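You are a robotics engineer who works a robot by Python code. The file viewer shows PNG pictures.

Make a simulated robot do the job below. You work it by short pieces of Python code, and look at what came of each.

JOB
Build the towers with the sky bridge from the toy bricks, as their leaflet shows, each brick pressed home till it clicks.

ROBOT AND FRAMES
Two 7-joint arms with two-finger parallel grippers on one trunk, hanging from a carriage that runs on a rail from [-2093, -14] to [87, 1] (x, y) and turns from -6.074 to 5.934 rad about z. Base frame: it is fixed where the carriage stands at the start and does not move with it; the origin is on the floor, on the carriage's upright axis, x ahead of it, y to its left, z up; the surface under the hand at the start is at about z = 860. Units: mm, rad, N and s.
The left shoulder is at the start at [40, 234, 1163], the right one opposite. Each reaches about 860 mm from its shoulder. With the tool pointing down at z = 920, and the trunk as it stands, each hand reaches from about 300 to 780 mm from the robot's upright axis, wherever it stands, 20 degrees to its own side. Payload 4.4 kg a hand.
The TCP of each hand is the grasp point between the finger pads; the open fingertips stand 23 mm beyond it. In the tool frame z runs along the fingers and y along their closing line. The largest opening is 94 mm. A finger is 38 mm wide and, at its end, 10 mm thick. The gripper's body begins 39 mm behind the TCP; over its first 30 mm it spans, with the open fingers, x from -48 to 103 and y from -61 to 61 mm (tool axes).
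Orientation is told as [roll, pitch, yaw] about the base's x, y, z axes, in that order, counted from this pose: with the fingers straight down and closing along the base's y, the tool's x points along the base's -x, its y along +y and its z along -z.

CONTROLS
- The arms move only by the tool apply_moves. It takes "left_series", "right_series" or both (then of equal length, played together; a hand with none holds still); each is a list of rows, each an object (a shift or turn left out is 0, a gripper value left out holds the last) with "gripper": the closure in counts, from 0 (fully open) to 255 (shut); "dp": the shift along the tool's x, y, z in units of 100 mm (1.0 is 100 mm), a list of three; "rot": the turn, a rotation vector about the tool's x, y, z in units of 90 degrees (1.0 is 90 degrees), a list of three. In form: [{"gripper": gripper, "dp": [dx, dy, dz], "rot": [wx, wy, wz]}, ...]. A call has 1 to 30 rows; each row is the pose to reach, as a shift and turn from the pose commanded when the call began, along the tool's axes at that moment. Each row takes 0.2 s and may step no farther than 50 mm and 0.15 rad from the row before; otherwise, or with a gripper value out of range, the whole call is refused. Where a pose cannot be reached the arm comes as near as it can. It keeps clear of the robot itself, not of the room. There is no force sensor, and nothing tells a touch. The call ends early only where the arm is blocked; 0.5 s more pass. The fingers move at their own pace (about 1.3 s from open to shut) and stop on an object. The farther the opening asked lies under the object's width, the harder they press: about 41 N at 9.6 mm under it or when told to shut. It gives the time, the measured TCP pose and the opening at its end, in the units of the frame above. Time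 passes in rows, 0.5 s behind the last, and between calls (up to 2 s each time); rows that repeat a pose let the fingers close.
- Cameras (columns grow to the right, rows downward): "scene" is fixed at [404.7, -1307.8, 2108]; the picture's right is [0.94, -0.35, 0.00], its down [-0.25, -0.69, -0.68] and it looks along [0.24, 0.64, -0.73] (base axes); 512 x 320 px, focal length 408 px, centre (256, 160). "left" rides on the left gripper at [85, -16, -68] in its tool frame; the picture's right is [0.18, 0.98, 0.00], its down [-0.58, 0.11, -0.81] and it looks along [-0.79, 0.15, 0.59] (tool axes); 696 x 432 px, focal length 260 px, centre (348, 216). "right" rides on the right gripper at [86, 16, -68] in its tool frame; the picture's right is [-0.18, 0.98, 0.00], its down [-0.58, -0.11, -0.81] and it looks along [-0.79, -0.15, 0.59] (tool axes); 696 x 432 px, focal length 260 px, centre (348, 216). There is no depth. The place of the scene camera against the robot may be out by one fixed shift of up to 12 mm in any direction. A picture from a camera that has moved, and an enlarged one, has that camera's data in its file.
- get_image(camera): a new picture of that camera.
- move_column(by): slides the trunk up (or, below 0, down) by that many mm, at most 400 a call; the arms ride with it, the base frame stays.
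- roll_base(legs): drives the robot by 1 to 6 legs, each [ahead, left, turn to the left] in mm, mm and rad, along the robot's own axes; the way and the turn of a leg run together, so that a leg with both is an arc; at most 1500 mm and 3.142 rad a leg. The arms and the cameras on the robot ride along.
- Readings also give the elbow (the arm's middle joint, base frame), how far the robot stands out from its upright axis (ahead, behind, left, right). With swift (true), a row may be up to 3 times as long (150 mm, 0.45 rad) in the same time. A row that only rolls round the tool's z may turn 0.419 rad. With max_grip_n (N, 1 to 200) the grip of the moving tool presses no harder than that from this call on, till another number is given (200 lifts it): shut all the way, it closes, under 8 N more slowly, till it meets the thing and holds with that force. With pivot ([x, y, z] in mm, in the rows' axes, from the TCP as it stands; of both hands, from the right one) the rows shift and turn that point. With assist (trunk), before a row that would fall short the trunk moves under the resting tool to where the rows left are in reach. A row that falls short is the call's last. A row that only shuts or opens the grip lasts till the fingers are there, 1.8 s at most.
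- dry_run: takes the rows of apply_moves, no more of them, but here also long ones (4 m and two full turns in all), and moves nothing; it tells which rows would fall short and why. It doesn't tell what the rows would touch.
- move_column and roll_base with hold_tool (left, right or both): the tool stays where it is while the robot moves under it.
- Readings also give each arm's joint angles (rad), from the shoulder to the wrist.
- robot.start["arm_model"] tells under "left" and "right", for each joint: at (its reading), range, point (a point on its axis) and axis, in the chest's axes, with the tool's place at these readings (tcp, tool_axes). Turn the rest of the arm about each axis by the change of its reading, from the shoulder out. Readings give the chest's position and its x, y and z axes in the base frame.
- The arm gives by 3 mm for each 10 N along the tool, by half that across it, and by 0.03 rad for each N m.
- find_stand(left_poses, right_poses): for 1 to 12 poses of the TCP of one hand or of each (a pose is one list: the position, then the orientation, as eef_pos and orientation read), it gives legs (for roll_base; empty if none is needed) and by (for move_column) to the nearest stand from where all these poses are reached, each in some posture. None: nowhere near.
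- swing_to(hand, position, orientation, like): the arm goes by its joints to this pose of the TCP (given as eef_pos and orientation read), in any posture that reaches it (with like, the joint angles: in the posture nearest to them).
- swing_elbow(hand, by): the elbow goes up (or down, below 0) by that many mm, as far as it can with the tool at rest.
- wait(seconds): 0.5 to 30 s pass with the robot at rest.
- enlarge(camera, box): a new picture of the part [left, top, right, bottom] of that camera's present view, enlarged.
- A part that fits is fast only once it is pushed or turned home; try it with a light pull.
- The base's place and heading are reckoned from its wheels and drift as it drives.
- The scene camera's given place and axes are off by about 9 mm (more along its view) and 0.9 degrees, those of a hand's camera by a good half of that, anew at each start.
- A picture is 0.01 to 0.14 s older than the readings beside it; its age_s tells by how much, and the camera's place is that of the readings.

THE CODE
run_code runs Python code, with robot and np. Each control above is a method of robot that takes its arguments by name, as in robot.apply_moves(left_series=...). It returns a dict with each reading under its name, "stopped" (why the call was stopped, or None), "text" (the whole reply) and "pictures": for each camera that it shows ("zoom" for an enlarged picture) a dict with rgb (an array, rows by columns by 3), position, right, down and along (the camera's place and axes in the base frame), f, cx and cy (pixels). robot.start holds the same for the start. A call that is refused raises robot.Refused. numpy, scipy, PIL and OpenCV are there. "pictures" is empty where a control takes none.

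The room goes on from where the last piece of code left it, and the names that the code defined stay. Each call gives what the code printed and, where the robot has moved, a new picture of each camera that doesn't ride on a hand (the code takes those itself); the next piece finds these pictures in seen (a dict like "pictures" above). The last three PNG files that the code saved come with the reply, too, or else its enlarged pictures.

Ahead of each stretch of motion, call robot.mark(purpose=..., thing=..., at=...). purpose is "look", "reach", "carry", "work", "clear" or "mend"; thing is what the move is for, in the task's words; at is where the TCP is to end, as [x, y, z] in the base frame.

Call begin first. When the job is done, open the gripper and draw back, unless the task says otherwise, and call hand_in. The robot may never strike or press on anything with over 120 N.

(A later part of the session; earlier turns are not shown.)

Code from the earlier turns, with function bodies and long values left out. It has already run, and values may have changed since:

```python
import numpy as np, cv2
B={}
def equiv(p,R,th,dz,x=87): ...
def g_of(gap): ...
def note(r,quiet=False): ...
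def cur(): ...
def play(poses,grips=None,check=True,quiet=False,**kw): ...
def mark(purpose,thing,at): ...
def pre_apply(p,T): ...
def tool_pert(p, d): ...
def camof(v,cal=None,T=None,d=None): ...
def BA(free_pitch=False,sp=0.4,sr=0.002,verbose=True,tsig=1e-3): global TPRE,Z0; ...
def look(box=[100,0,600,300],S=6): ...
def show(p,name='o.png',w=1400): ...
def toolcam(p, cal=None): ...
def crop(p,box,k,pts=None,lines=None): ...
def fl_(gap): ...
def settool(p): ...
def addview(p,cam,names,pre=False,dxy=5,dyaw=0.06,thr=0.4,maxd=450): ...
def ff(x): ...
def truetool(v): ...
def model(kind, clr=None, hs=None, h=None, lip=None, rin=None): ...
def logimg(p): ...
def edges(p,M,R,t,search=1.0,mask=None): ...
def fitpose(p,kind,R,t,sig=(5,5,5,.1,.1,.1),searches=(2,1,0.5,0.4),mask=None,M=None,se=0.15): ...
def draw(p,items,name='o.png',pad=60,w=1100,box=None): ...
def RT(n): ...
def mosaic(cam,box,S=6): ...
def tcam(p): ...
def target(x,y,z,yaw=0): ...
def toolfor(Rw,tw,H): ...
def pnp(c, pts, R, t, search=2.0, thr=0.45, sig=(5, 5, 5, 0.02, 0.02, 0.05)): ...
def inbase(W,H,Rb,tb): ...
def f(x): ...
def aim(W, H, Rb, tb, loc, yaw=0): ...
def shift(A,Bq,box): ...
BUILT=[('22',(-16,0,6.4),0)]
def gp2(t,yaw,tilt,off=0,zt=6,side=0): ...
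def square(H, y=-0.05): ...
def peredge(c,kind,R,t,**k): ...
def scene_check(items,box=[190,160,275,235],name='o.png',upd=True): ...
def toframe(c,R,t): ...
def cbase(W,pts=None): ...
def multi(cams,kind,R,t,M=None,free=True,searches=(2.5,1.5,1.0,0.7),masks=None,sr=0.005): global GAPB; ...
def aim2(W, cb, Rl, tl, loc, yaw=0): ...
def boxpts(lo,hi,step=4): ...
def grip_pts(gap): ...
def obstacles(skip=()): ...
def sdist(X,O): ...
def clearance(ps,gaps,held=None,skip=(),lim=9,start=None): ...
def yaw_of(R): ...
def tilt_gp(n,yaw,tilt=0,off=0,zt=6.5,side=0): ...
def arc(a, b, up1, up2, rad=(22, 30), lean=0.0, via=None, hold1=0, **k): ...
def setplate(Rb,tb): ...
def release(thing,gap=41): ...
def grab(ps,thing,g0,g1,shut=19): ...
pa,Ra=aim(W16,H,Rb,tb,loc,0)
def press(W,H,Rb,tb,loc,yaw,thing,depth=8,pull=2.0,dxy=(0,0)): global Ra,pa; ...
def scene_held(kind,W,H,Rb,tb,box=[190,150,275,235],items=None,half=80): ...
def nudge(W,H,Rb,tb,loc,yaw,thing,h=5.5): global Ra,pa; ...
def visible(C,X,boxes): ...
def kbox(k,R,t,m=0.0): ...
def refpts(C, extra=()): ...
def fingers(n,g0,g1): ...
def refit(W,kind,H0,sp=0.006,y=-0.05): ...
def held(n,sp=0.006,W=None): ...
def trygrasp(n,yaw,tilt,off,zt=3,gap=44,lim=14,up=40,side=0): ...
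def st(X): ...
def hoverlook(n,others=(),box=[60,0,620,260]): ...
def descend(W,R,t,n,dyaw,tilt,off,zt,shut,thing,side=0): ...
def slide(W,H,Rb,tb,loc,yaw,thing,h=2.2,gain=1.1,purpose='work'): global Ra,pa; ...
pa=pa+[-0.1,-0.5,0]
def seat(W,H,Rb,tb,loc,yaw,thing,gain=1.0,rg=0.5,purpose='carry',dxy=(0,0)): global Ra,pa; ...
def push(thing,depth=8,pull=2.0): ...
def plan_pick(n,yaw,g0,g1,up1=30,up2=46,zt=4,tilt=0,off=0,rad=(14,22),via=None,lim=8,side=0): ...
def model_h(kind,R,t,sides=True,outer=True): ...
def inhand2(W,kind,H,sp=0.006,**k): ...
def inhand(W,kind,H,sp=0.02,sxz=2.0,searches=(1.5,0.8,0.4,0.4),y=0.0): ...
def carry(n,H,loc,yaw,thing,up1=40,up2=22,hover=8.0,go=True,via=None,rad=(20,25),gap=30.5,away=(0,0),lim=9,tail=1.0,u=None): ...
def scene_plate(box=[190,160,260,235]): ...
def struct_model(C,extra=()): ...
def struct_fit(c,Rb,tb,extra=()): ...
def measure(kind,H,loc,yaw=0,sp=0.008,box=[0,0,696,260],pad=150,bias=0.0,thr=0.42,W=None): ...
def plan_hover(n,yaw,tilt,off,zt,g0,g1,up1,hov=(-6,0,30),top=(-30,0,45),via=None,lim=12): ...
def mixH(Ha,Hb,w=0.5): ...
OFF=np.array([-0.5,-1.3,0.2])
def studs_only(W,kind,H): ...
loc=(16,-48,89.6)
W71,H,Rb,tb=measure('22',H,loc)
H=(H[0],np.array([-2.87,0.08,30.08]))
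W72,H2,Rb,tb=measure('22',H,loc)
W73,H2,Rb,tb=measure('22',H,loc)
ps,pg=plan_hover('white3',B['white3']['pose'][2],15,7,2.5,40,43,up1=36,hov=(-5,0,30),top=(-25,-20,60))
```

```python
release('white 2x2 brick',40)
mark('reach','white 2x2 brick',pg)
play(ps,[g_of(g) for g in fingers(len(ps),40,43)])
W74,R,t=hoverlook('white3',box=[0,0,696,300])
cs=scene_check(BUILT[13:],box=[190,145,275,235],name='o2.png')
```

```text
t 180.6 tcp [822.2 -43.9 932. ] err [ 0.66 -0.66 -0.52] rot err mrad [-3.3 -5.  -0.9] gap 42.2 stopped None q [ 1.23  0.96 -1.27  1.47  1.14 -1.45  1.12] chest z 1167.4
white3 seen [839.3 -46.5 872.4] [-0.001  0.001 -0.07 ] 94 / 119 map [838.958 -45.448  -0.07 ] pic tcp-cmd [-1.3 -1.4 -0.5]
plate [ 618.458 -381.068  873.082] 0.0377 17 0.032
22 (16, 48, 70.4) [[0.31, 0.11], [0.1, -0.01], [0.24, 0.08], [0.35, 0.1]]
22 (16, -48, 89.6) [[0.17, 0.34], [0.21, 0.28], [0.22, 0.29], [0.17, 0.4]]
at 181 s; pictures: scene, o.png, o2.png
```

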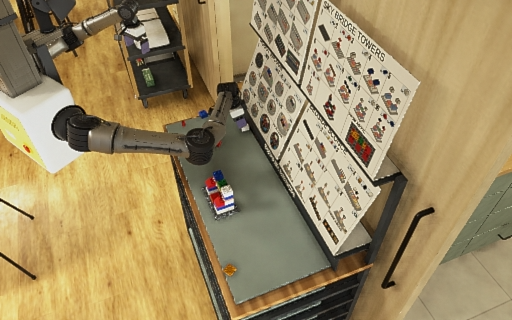

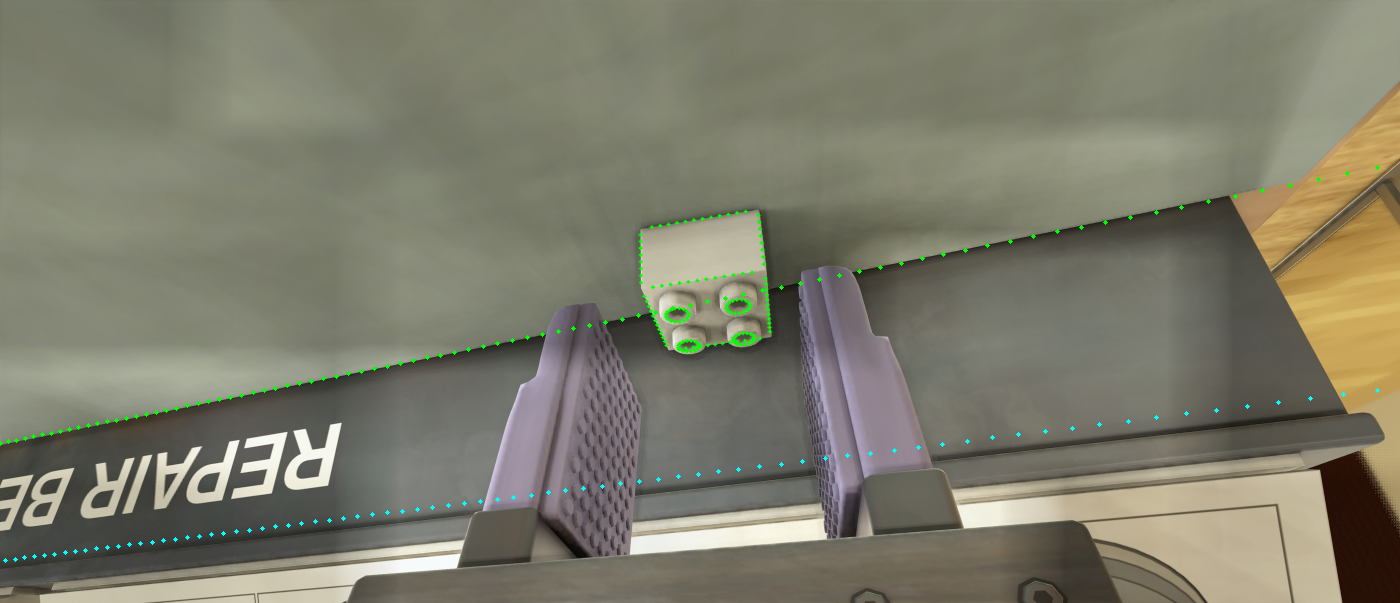

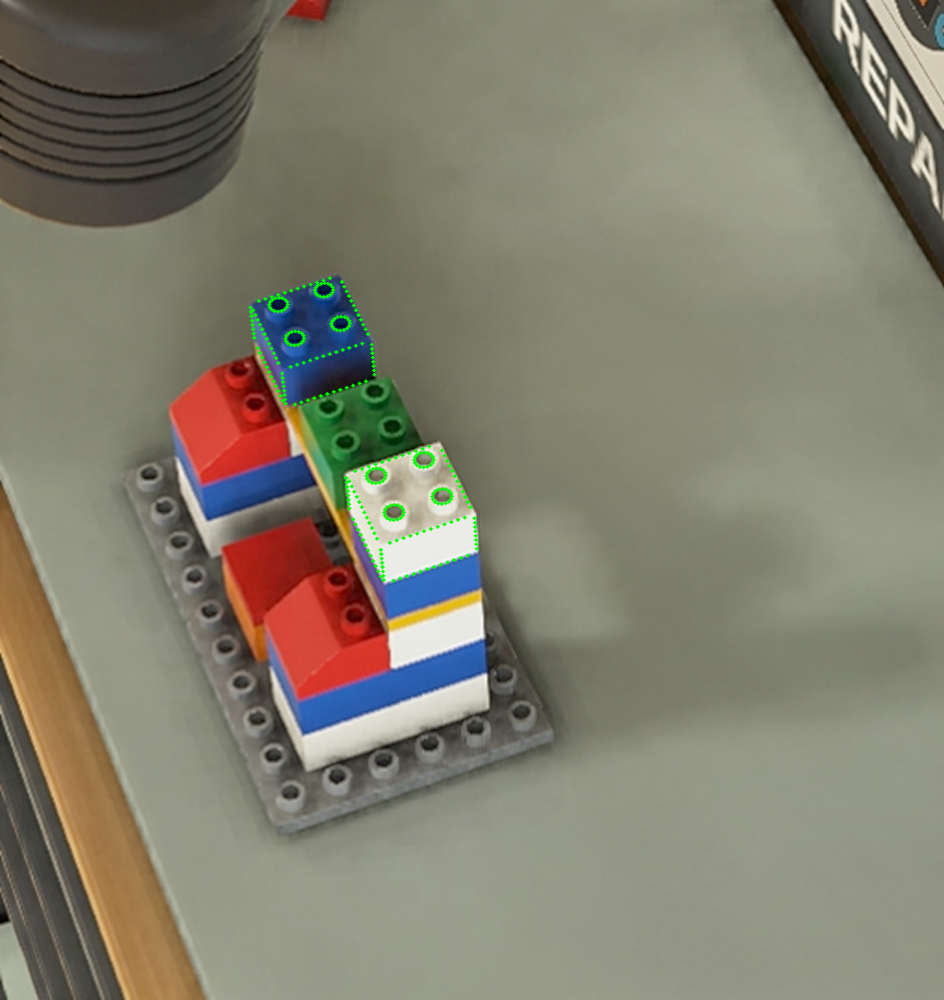

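```python
descend(W74,R,t,'white3',0,15,7,2.5,19,'white 2x2 brick')
W75,H=held('white3'); H0=H
loc=(16,48,89.6)
ps=carry('white3',H,loc,0,'white 2x2 brick',up1=80,up2=18,rad=(35,16),away=(-30,-4),go=False)
```

```text
step [  6.1  -1.  -29.9]
t 182.3 tcp [828.2 -46.2 903.1] err [ 0.53 -1.91  0.52] rot err mrad [-2.7 -1.2 -0.9] gap 30.4 stopped None q [ 1.21  0.94 -1.31  1.42  1.14 -1.38  1.1 ] chest z 1167.6
expected [-3.82 -0.05 31.71] in hand [-4.71  0.05 32.82] 63 / 120 [ 0.016 -0.002 -0.01   0.     0.    -0.   ]
no studs
tool [ 619.664 -333.064  993.193] [ 0.001 -0.26   0.037]
rows 16 clearances {('finger', 'strip'): (8.0, 0.3), ('finger', 'mat'): (6.7, 0.3), ('brick', 'strip'): (4.6, 0.3), ('brick', 'mat'): (3.2, 0.3), ('brick', 'built13 studs'): (4.0, 16), ('brick', 'built13'): (8.0, 16)}
at 182 s; pictures: scene, o2.png
```

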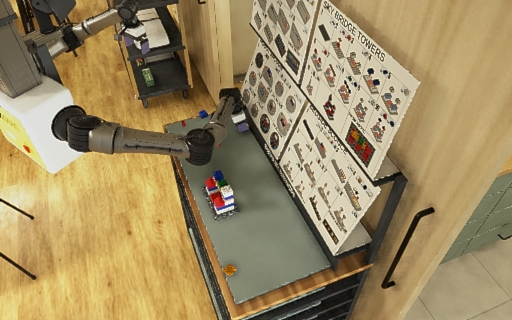

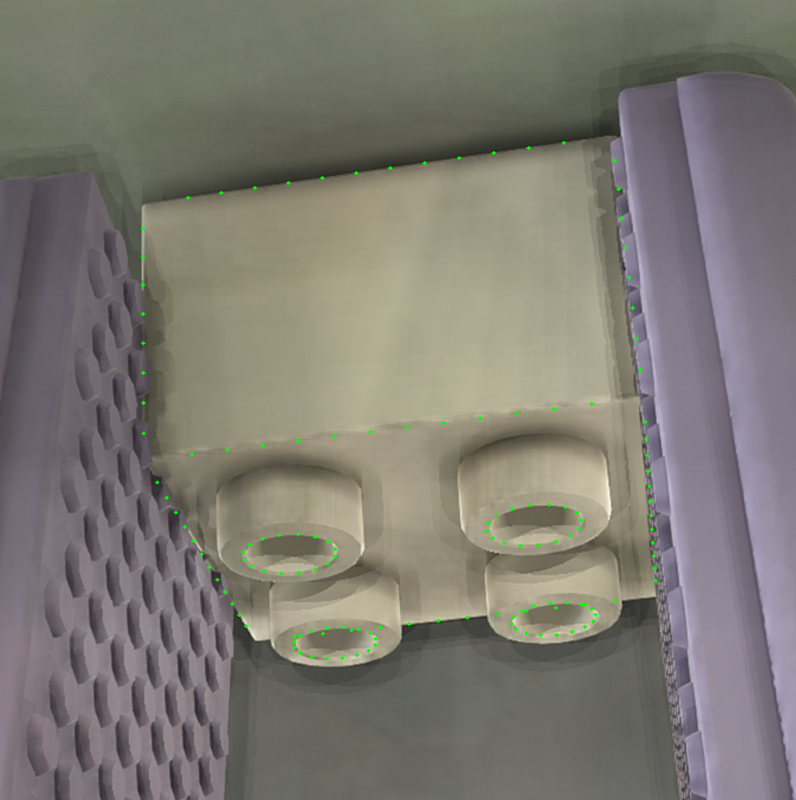

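```python
carry('white3',H,loc,0,'white 2x2 brick',up1=80,up2=18,rad=(35,16),away=(-30,-4))
W76,H,Rb,tb=measure('22',H,loc)
try: studs_only(W76,'22',H)
except Exception as e: print('no studs')
out,d=scene_held('22',W76,H,Rb,tb,half=60,box=[190,145,275,235])
```

```text
tool [ 619.664 -333.064  993.193] [ 0.001 -0.26   0.037]
rows 16 clearances {('finger', 'strip'): (8.0, 0.3), ('finger', 'mat'): (6.7, 0.3), ('brick', 'strip'): (4.6, 0.3), ('brick', 'mat'): (3.2, 0.3), ('brick', 'built13 studs'): (4.0, 16), ('brick', 'built13'): (8.0, 16)}
t 185.8 tcp [ 620.  -334.4 1001.5] err [-0.16 -2.64  0.51] rot err mrad [2.8 0.8 0.5] gap 30.4 stopped None q [ 1.22  1.98 -1.37  2.2   1.42 -1.2   0.8 ] chest z 1168.4
plate [ 618.4 -381.8  872.4] [0.    0.001 0.038] studs 23 edges 818 / 1146 sd [0.029 0.025 0.029]
in hand [-4.44  0.09 32.5 ] shift [ 0.276  0.039 -0.325 -0.    -0.004 -0.   ] 88 / 133 sd [0.2   0.058 0.107]
BRICK - TARGET [-0.4  -0.38  9.11] [ 0.005 -0.005  0.   ] (by studs [-0.33 -0.25  9.07] ) pic tcp-cmd [-0.5 -2.6  0.4]
studs only [-5.58  0.12 33.29] 4 0.023 old edge fit [-4.4   0.12 32.44]
scene plate [ 618.49 -381.09  873.08] 17 0.026
farther along the hand camera ray by []
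at 186 s; pictures: scene, o.png, o2.png
```

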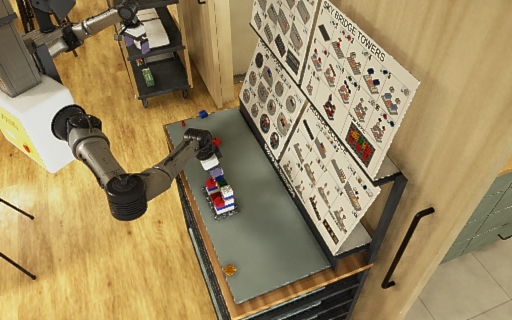

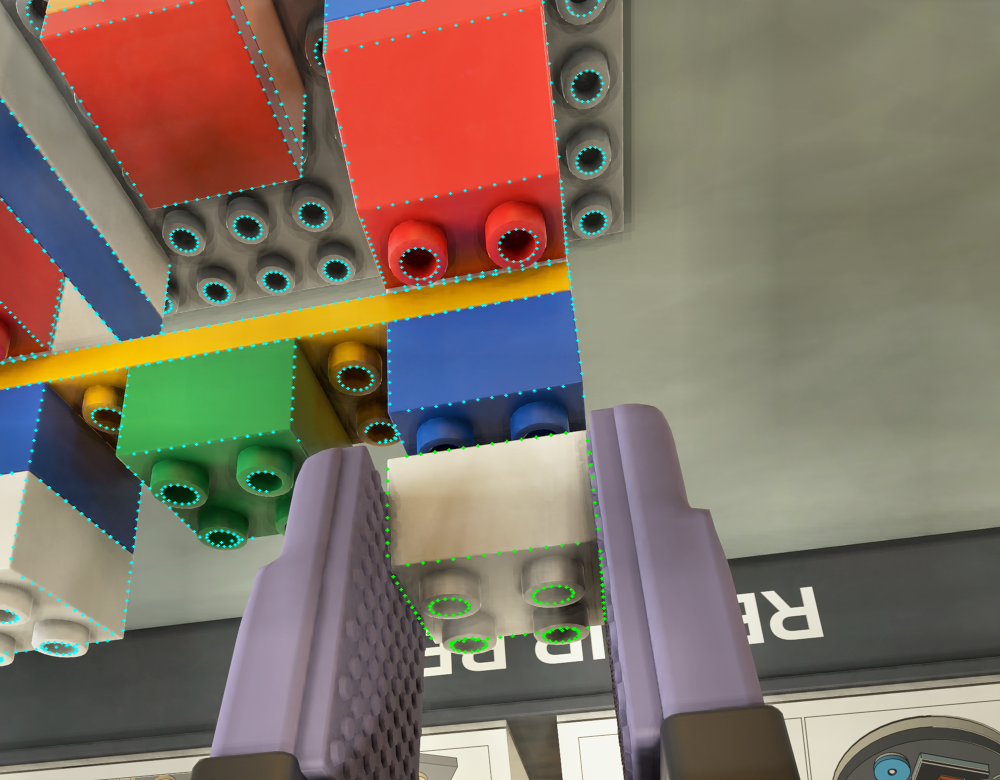

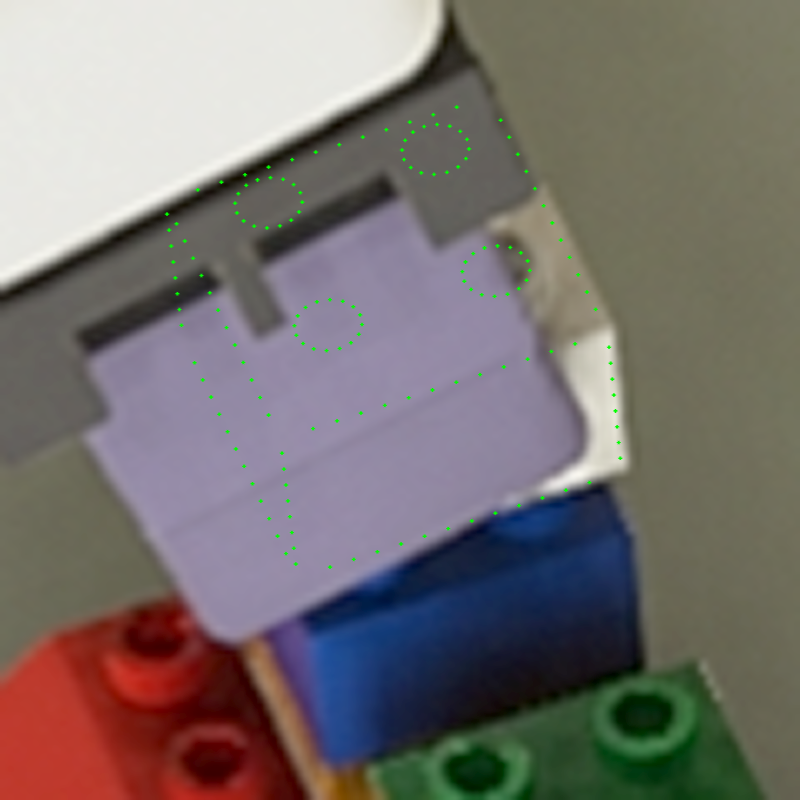

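```python
seat(W76,H,Rb,tb,loc,0,'white 2x2 brick',gain=0.7,dxy=(-0.2,-0.1))
W77,H2,Rb,tb=measure('22',H,loc)
```

```text
correction [ 0.2   0.28 -9.07]
t 186.9 tcp [ 620.8 -333.3  995.3] err [ 0.43 -1.81  1.18] rot err mrad [-0.6 -2.   3.2] gap 30.4 stopped None q [ 1.21  1.98 -1.38  2.21  1.41 -1.19  0.81] chest z 1168.5
plate [ 618.3 -380.9  873.2] [-0.001  0.001  0.043] studs 22 edges 791 / 1179 sd [0.028 0.024 0.026]
in hand [-4.41  0.09 32.48] shift [ 0.026  0.006 -0.018 -0.     0.001 -0.   ] 87 / 134 sd [0.201 0.057 0.108]
BRICK - TARGET [-0.13 -0.27  3.26] [-0.003 -0.004 -0.003] (by studs [-0.05 -0.22  3.22] ) pic tcp-cmd [-0.7 -1.4  2.2]
at 187 s; pictures: scene, o.png
```

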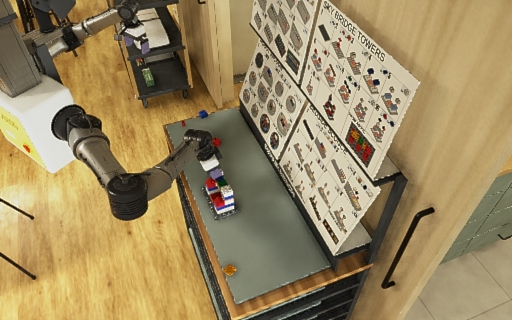

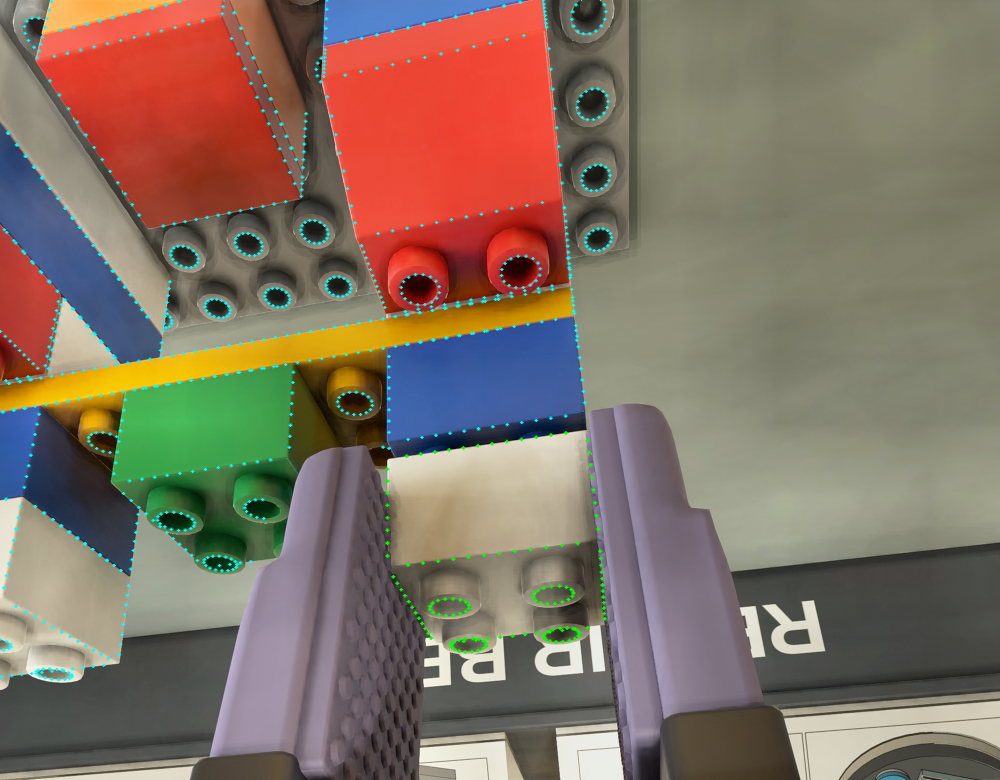

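```python
push('white 2x2 brick',depth=9,pull=2.8)
W78,H2,Rb,tb=measure('22',H,loc); print('while pulled',scene_plate())
BUILT.append(('22',loc,0)); B['base']['pose']=np.array([618.2,-381.0,0.039])
B['blue2']['pose']=B['blue2']['pose']+[0.8,-1.2,0]
ps=plan_pick('blue2',B['blue2']['pose'][2],40,50,up1=36,up2=80,rad=(10,35),zt=4.5,lim=12)
```

```text
t 188.5 tcp [ 620.6 -333.1  994.8] err [ 0.23 -1.61  0.08] rot err mrad [-0.7  0.  -0.8] gap 30.4 stopped None q [ 1.2   1.98 -1.38  2.2   1.41 -1.18  0.81] chest z 1168.3
plate [ 616.6 -380.1  874.6] [ 0.007 -0.001  0.038] studs 23 edges 840 / 1186 sd [0.026 0.024 0.025]
in hand [-4.47  0.09 32.49] shift [-0.029  0.007 -0.003  0.     0.001 -0.   ] 87 / 132 sd [0.199 0.059 0.105]
BRICK - TARGET [ 0.02 -0.37  0.1 ] [-0.008  0.001 -0.001] (by studs [ 0.13 -0.3   0.02] ) pic tcp-cmd [-2.1 -1.6  0.3]
while pulled (array([ 617.87, -379.72]), np.float64(0.0398), 17)
rows 15 clearances {('finger', 'built11'): (9.6, 0.3), ('finger', 'built11 studs'): (8.0, 0.3), ('finger', 'built13'): (10.2, 0.3), ('finger', 'built13 studs'): (9.4, 0.3), ('finger', 'built15'): (4.3, 0.3), ('finger', 'built15 studs'): (5.1, 1.3), ('finger', 'blue2'): (9.4, 15), ('finger', 'mat'): (4.5, 15)}
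every row is in reach
at 189 s; pictures: scene, o.png
```

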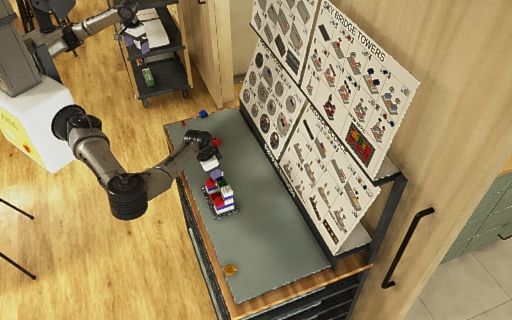

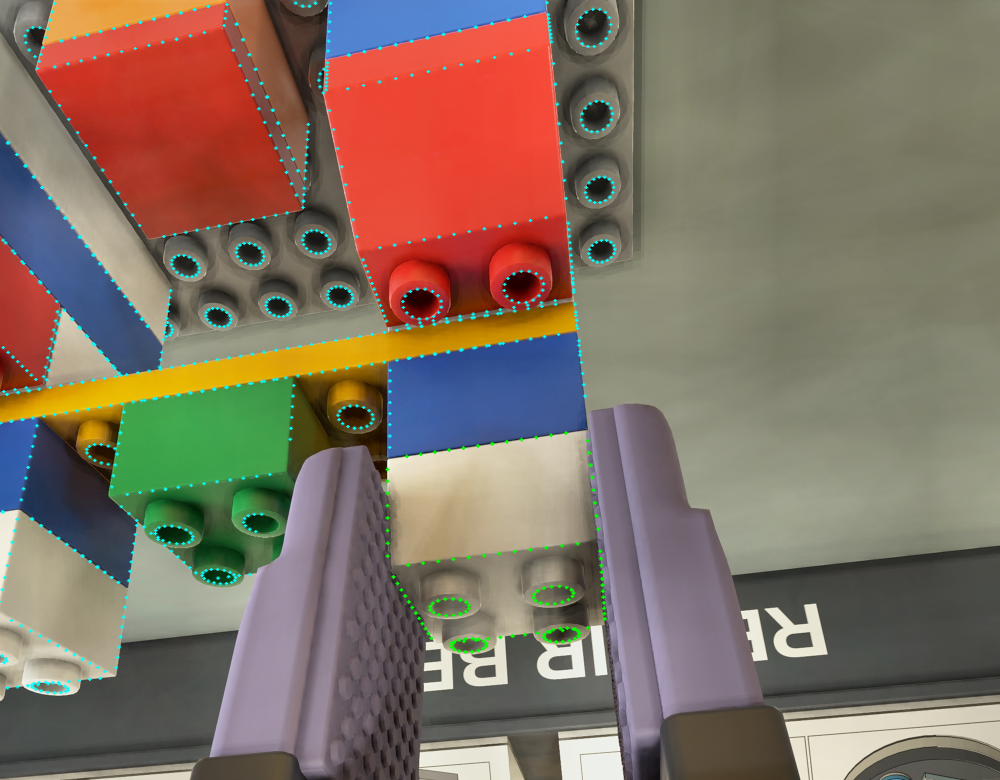

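```python
release('white 2x2 brick',40)
grab(ps,'blue 2x2 brick',40,50)
W79,H=held('blue2'); H0=H
cs=scene_check(BUILT[14:],box=[190,140,275,235])
loc=(16,48,108.8)
ps=carry('blue2',H,loc,0,'blue 2x2 brick',up1=80,up2=18,rad=(35,16),go=False)
```

```text
t 193.5 tcp [694.8  99.2 902.5] err [-1.68 -1.85  2.12] rot err mrad [-1.  -0.2  3.1] gap 30.3 stopped None q [ 1.22  0.7  -1.31  1.56  1.3  -1.6   1.18] chest z 1164.1
expected [-0.   -0.05 27.5 ] in hand [-2.14  0.13 29.78] 83 / 136 [ 0.001 -0.     0.004  0.     0.    -0.   ]
studs only [-2.69  0.19 30.16] 4 0.019
plate [ 617.845 -380.4    873.083] 0.0379 18 0.06
22 (16, -48, 89.6) [[0.24, 0.3], [0.19, 0.28], [0.23, 0.3], [0.35, 0.39]]
22 (16, 48, 89.6) [[0.28, 0.02], [0.26, 0.11], [0.25, 0.13], [0.31, -0.04]]
tool [ 629.851 -332.134 1011.655] [ 0.003 -0.001  0.035]
rows 18 clearances {('brick', 'mat'): (2.2, 0.3), ('brick', 'built15 studs'): (3.9, 18), ('brick', 'built15'): (8.0, 18)}
at 194 s; pictures: scene, o2.png, o.png
```

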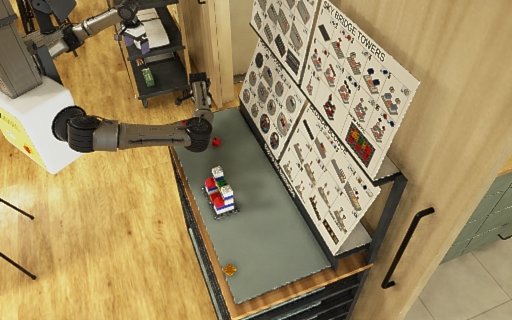

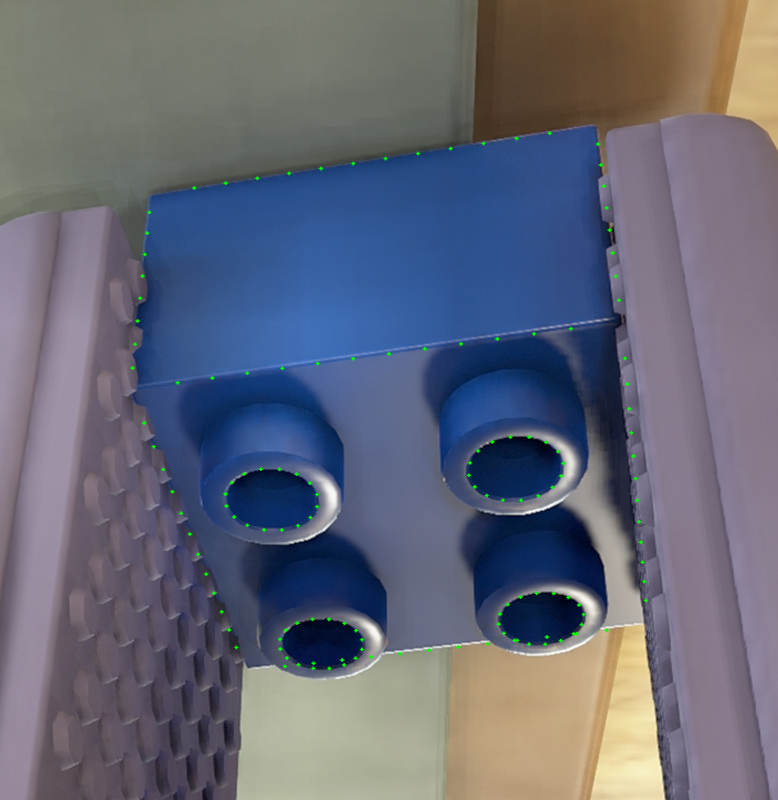

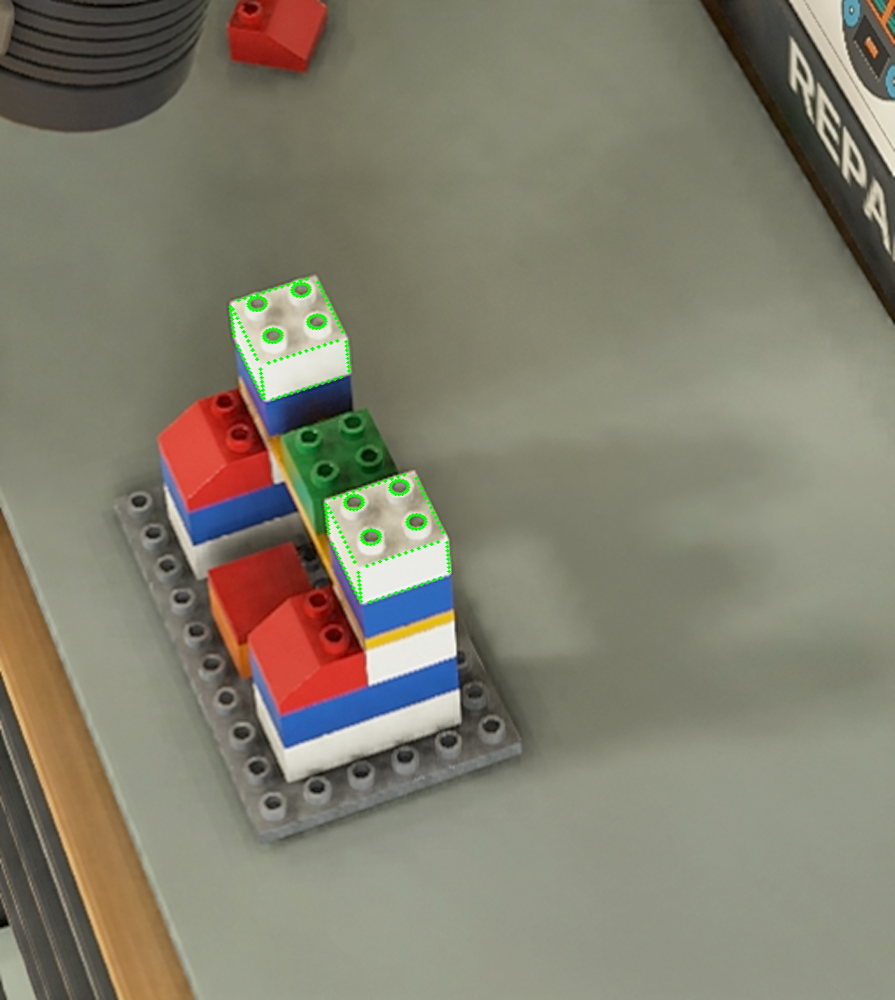

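```python
carry('blue2',H,loc,0,'blue 2x2 brick',up1=80,up2=18,rad=(35,16))
W80,H,Rb,tb=measure('22',H,loc)
try: studs_only(W80,'22',H)
except Exception as e: print('no studs')
```

```text
tool [ 629.851 -332.134 1011.655] [ 0.003 -0.001  0.035]
rows 18 clearances {('brick', 'mat'): (2.2, 0.3), ('brick', 'built15 studs'): (3.9, 18), ('brick', 'built15'): (8.0, 18)}
t 197.2 tcp [ 630.  -330.7 1020.5] err [-0.35  0.13  1.05] rot err mrad [-4.3 -2.1  4.5] gap 30.3 stopped None q [ 1.17  1.87 -1.23  2.05  1.66 -1.48  0.7 ] chest z 1166.4
plate [ 616.7 -380.2  872.9] [0.002 0.003 0.039] studs 22 edges 871 / 1314 sd [0.02  0.025 0.04 ]
in hand [-2.56  0.07 30.25] shift [-0.417 -0.061  0.479 -0.001 -0.001  0.001] 85 / 135 sd [0.157 0.055 0.157]
BRICK - TARGET [-1.17  0.51  7.66] [-0.003 -0.004  0.001] (by studs [-1.16  0.52  7.72] ) pic tcp-cmd [-2.9 -0.7  0.2]
studs only [-2.92  0.16 30.31] 4 0.048 old edge fit [-2.57  0.09 30.23]
at 197 s; pictures: scene, o.png
```

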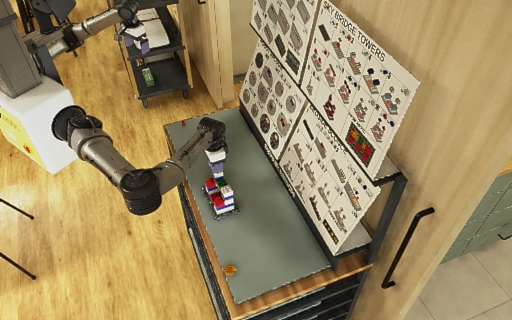

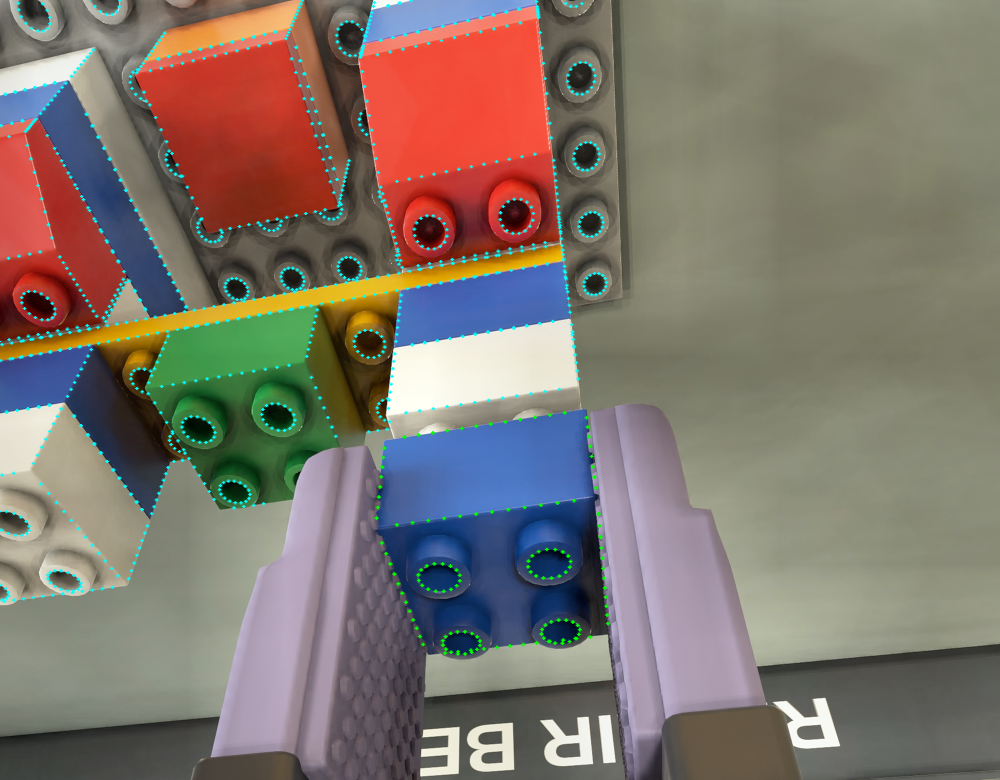

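```python
import inspect
print(loc,H[1],H0[1])
H=mixH(H0,H,0.4)
seat(W80,H,Rb,tb,loc,0,'blue 2x2 brick',gain=0.85)
W81,H,Rb,tb=measure('22',H,loc)
```

```text
(16, 48, 108.8) [-2.559  0.069 30.254] [-2.142  0.13  29.775]
correction [ 1.2  -0.45 -7.85]
t 198.2 tcp [ 631.1 -333.5 1016.5] err [-0.45 -2.22  2.69] rot err mrad [-3.9 -4.3  5. ] gap 30.3 stopped None q [ 1.17  1.87 -1.24  2.04  1.65 -1.47  0.7 ] chest z 1166.5
plate [ 617.4 -381.6  874.5] [0.001 0.002 0.039] studs 22 edges 879 / 1294 sd [0.02  0.026 0.038]
in hand [-2.39  0.1  29.95] shift [ 0.005  0.01  -0.109  0.001 -0.004 -0.   ] 91 / 138 sd [0.153 0.055 0.152]
BRICK - TARGET [ 0.27 -1.01  3.88] [-0.002 -0.008  0.002] (by studs [ 0.27 -0.91  3.94] ) pic tcp-cmd [-1.9 -3.1  3.4]
at 198 s; pictures: scene, o.png
```

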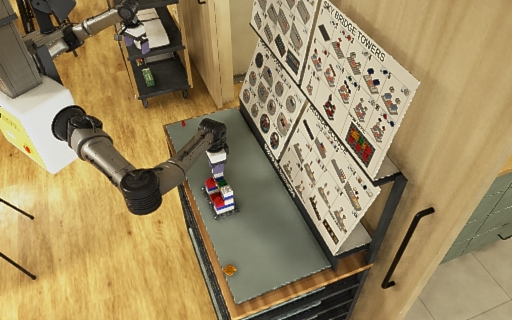

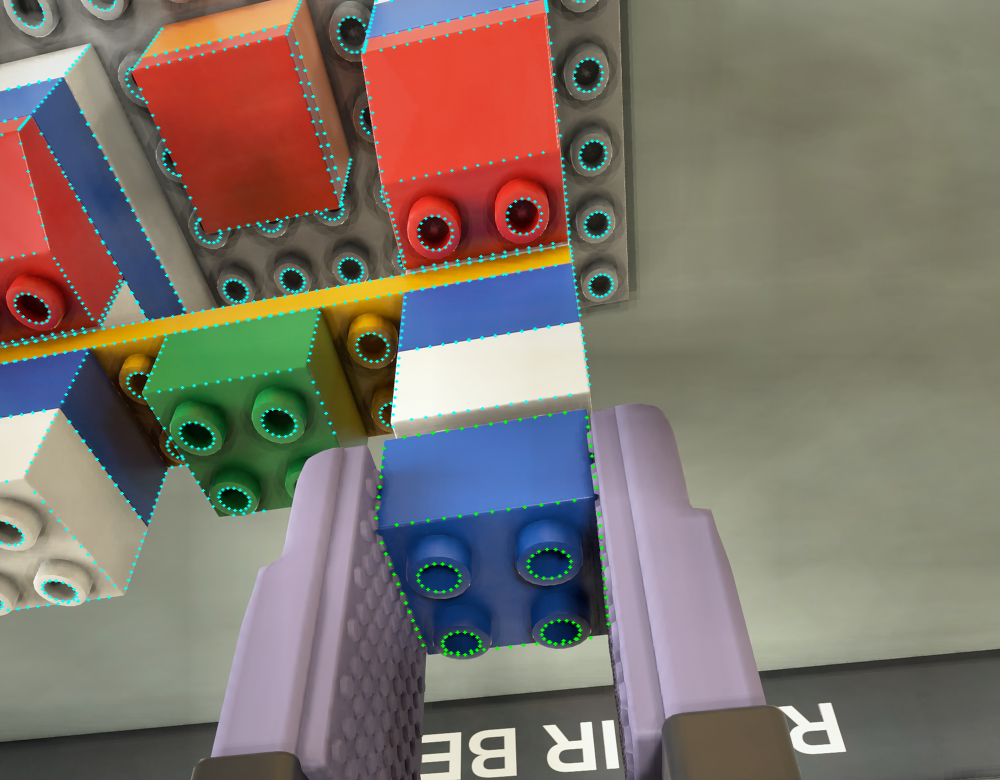

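```python
R0b,_=RT('base'); pa=pa+R0b@np.array([-0.15,0.6,0])
mark('carry','blue 2x2 brick',pa+OFF); play([(pa+[0,0,5.6],Ra)])
W82,H,Rb,tb=measure('22',H,loc)
```

```text
t 198.7 tcp [ 631.1 -333.7 1016.3] err [-0.28 -3.01 -0.91] rot err mrad [-3.9 -4.3  5. ] gap 30.3 stopped None q [ 1.17  1.87 -1.23  2.04  1.65 -1.47  0.7 ] chest z 1166.2
plate [ 617.6 -381.7  873.4] [-0.001  0.003  0.038] studs 22 edges 875 / 1297 sd [0.021 0.026 0.039]
in hand [-2.4   0.11 29.95] shift [-0.014  0.003 -0.003 -0.    -0.001 -0.   ] 92 / 139 sd [0.154 0.054 0.154]
BRICK - TARGET [0.58 0.14 4.51] [-0.001 -0.008  0.003] (by studs [0.6  0.19 4.54] ) pic tcp-cmd [-1.1 -2.4 -0.6]
at 199 s; pictures: scene, o.png
```

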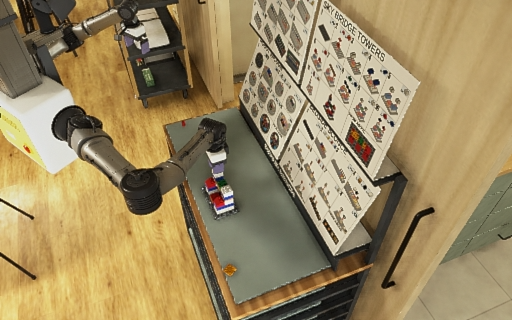

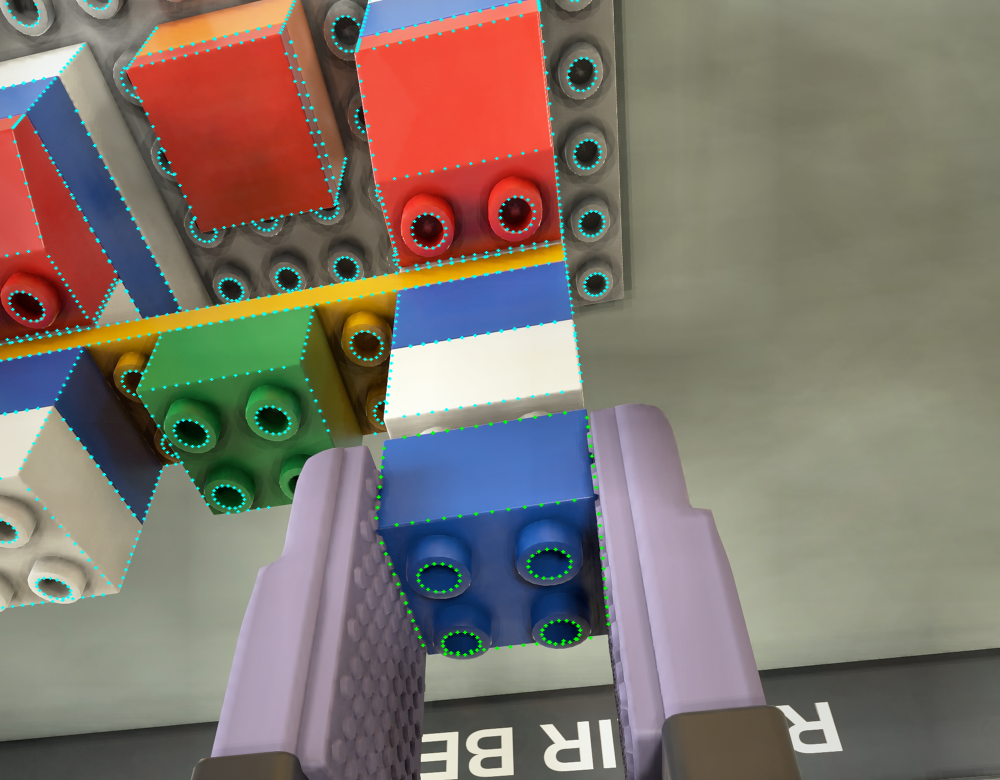

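```python
pa=pa+R0b@np.array([-0.15,0.25,0])
mark('carry','blue 2x2 brick',pa+OFF); play([(pa+[0,0,4.0],Ra),(pa+[0,0,2.2],Ra)])
W83,H,Rb,tb=measure('22',H,loc)
```

```text
t 199.5 tcp [ 630.8 -333.3 1014.4] err [-0.42 -2.86  0.59] rot err mrad [-2.  -1.2  3. ] gap 30.3 stopped None q [ 1.16  1.87 -1.24  2.04  1.65 -1.47  0.7 ] chest z 1166.4
plate [ 618.  -381.2  873.7] [-0.     0.001  0.039] studs 22 edges 889 / 1301 sd [0.021 0.027 0.038]
in hand [-2.38  0.11 29.94] shift [ 0.019  0.001 -0.011  0.     0.     0.   ] 94 / 138 sd [0.15  0.054 0.148]
BRICK - TARGET [ 0.45 -0.24  2.87] [-0.001 -0.008 -0.001] (by studs [ 0.44 -0.15  2.96] ) pic tcp-cmd [-1.  -2.6  1.4]
at 199 s; pictures: scene, o.png
```

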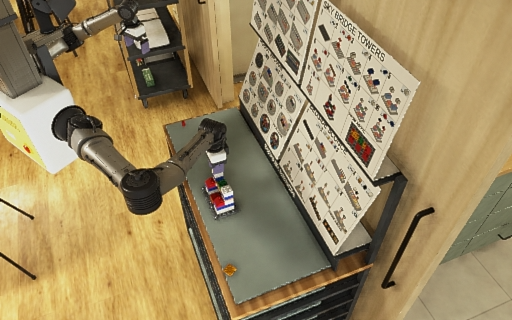

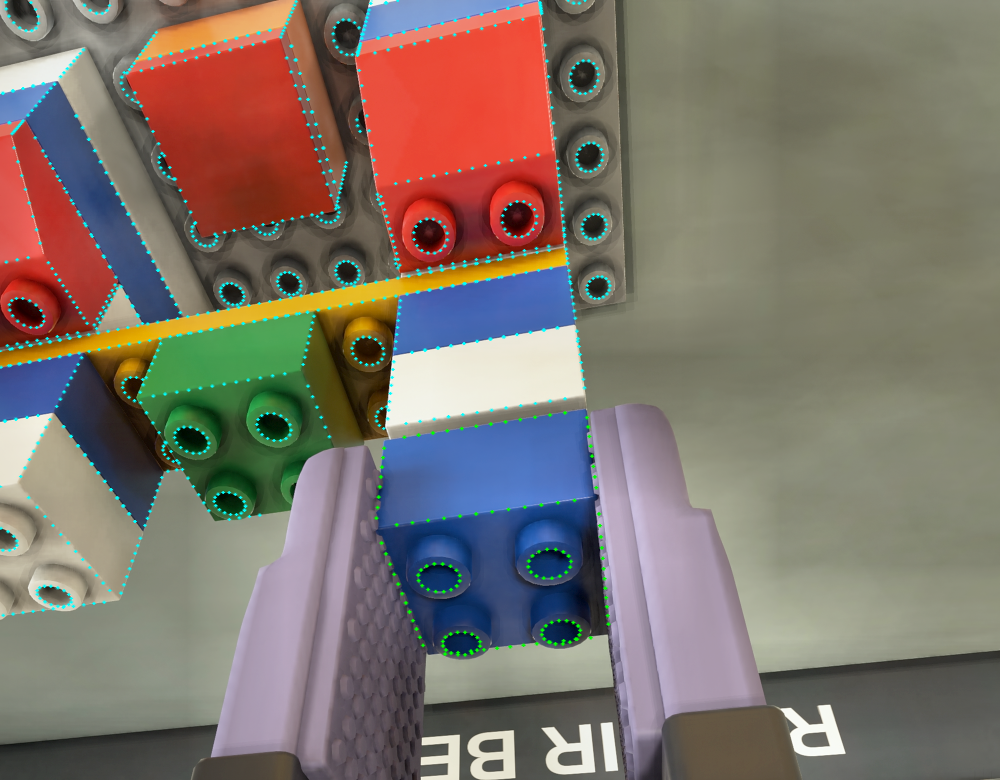

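```python
push('blue 2x2 brick',depth=9,pull=2.8)
W84,H,Rb,tb=measure('22',H,loc)
```

```text
t 201.1 tcp [ 631.7 -332.2 1013.8] err [ 0.48 -1.76 -0.61] rot err mrad [-0.9 -3.2  4. ] gap 30.2 stopped None q [ 1.16  1.87 -1.23  2.04  1.65 -1.46  0.7 ] chest z 1166.2
plate [ 618.7 -378.2  874.6] [ 0.01  -0.002  0.043] studs 22 edges 874 / 1294 sd [0.02  0.026 0.037]
in hand [-2.22  0.12 29.83] shift [ 0.159  0.009 -0.112 -0.     0.002 -0.   ] 91 / 139 sd [0.154 0.055 0.153]
BRICK - TARGET [ 0.38 -0.28 -0.16] [-0.01  -0.002 -0.003] (by studs [ 0.36 -0.23 -0.05] ) pic tcp-cmd [-0.7 -0.9 -0.8]
at 201 s; pictures: scene, o.png
```

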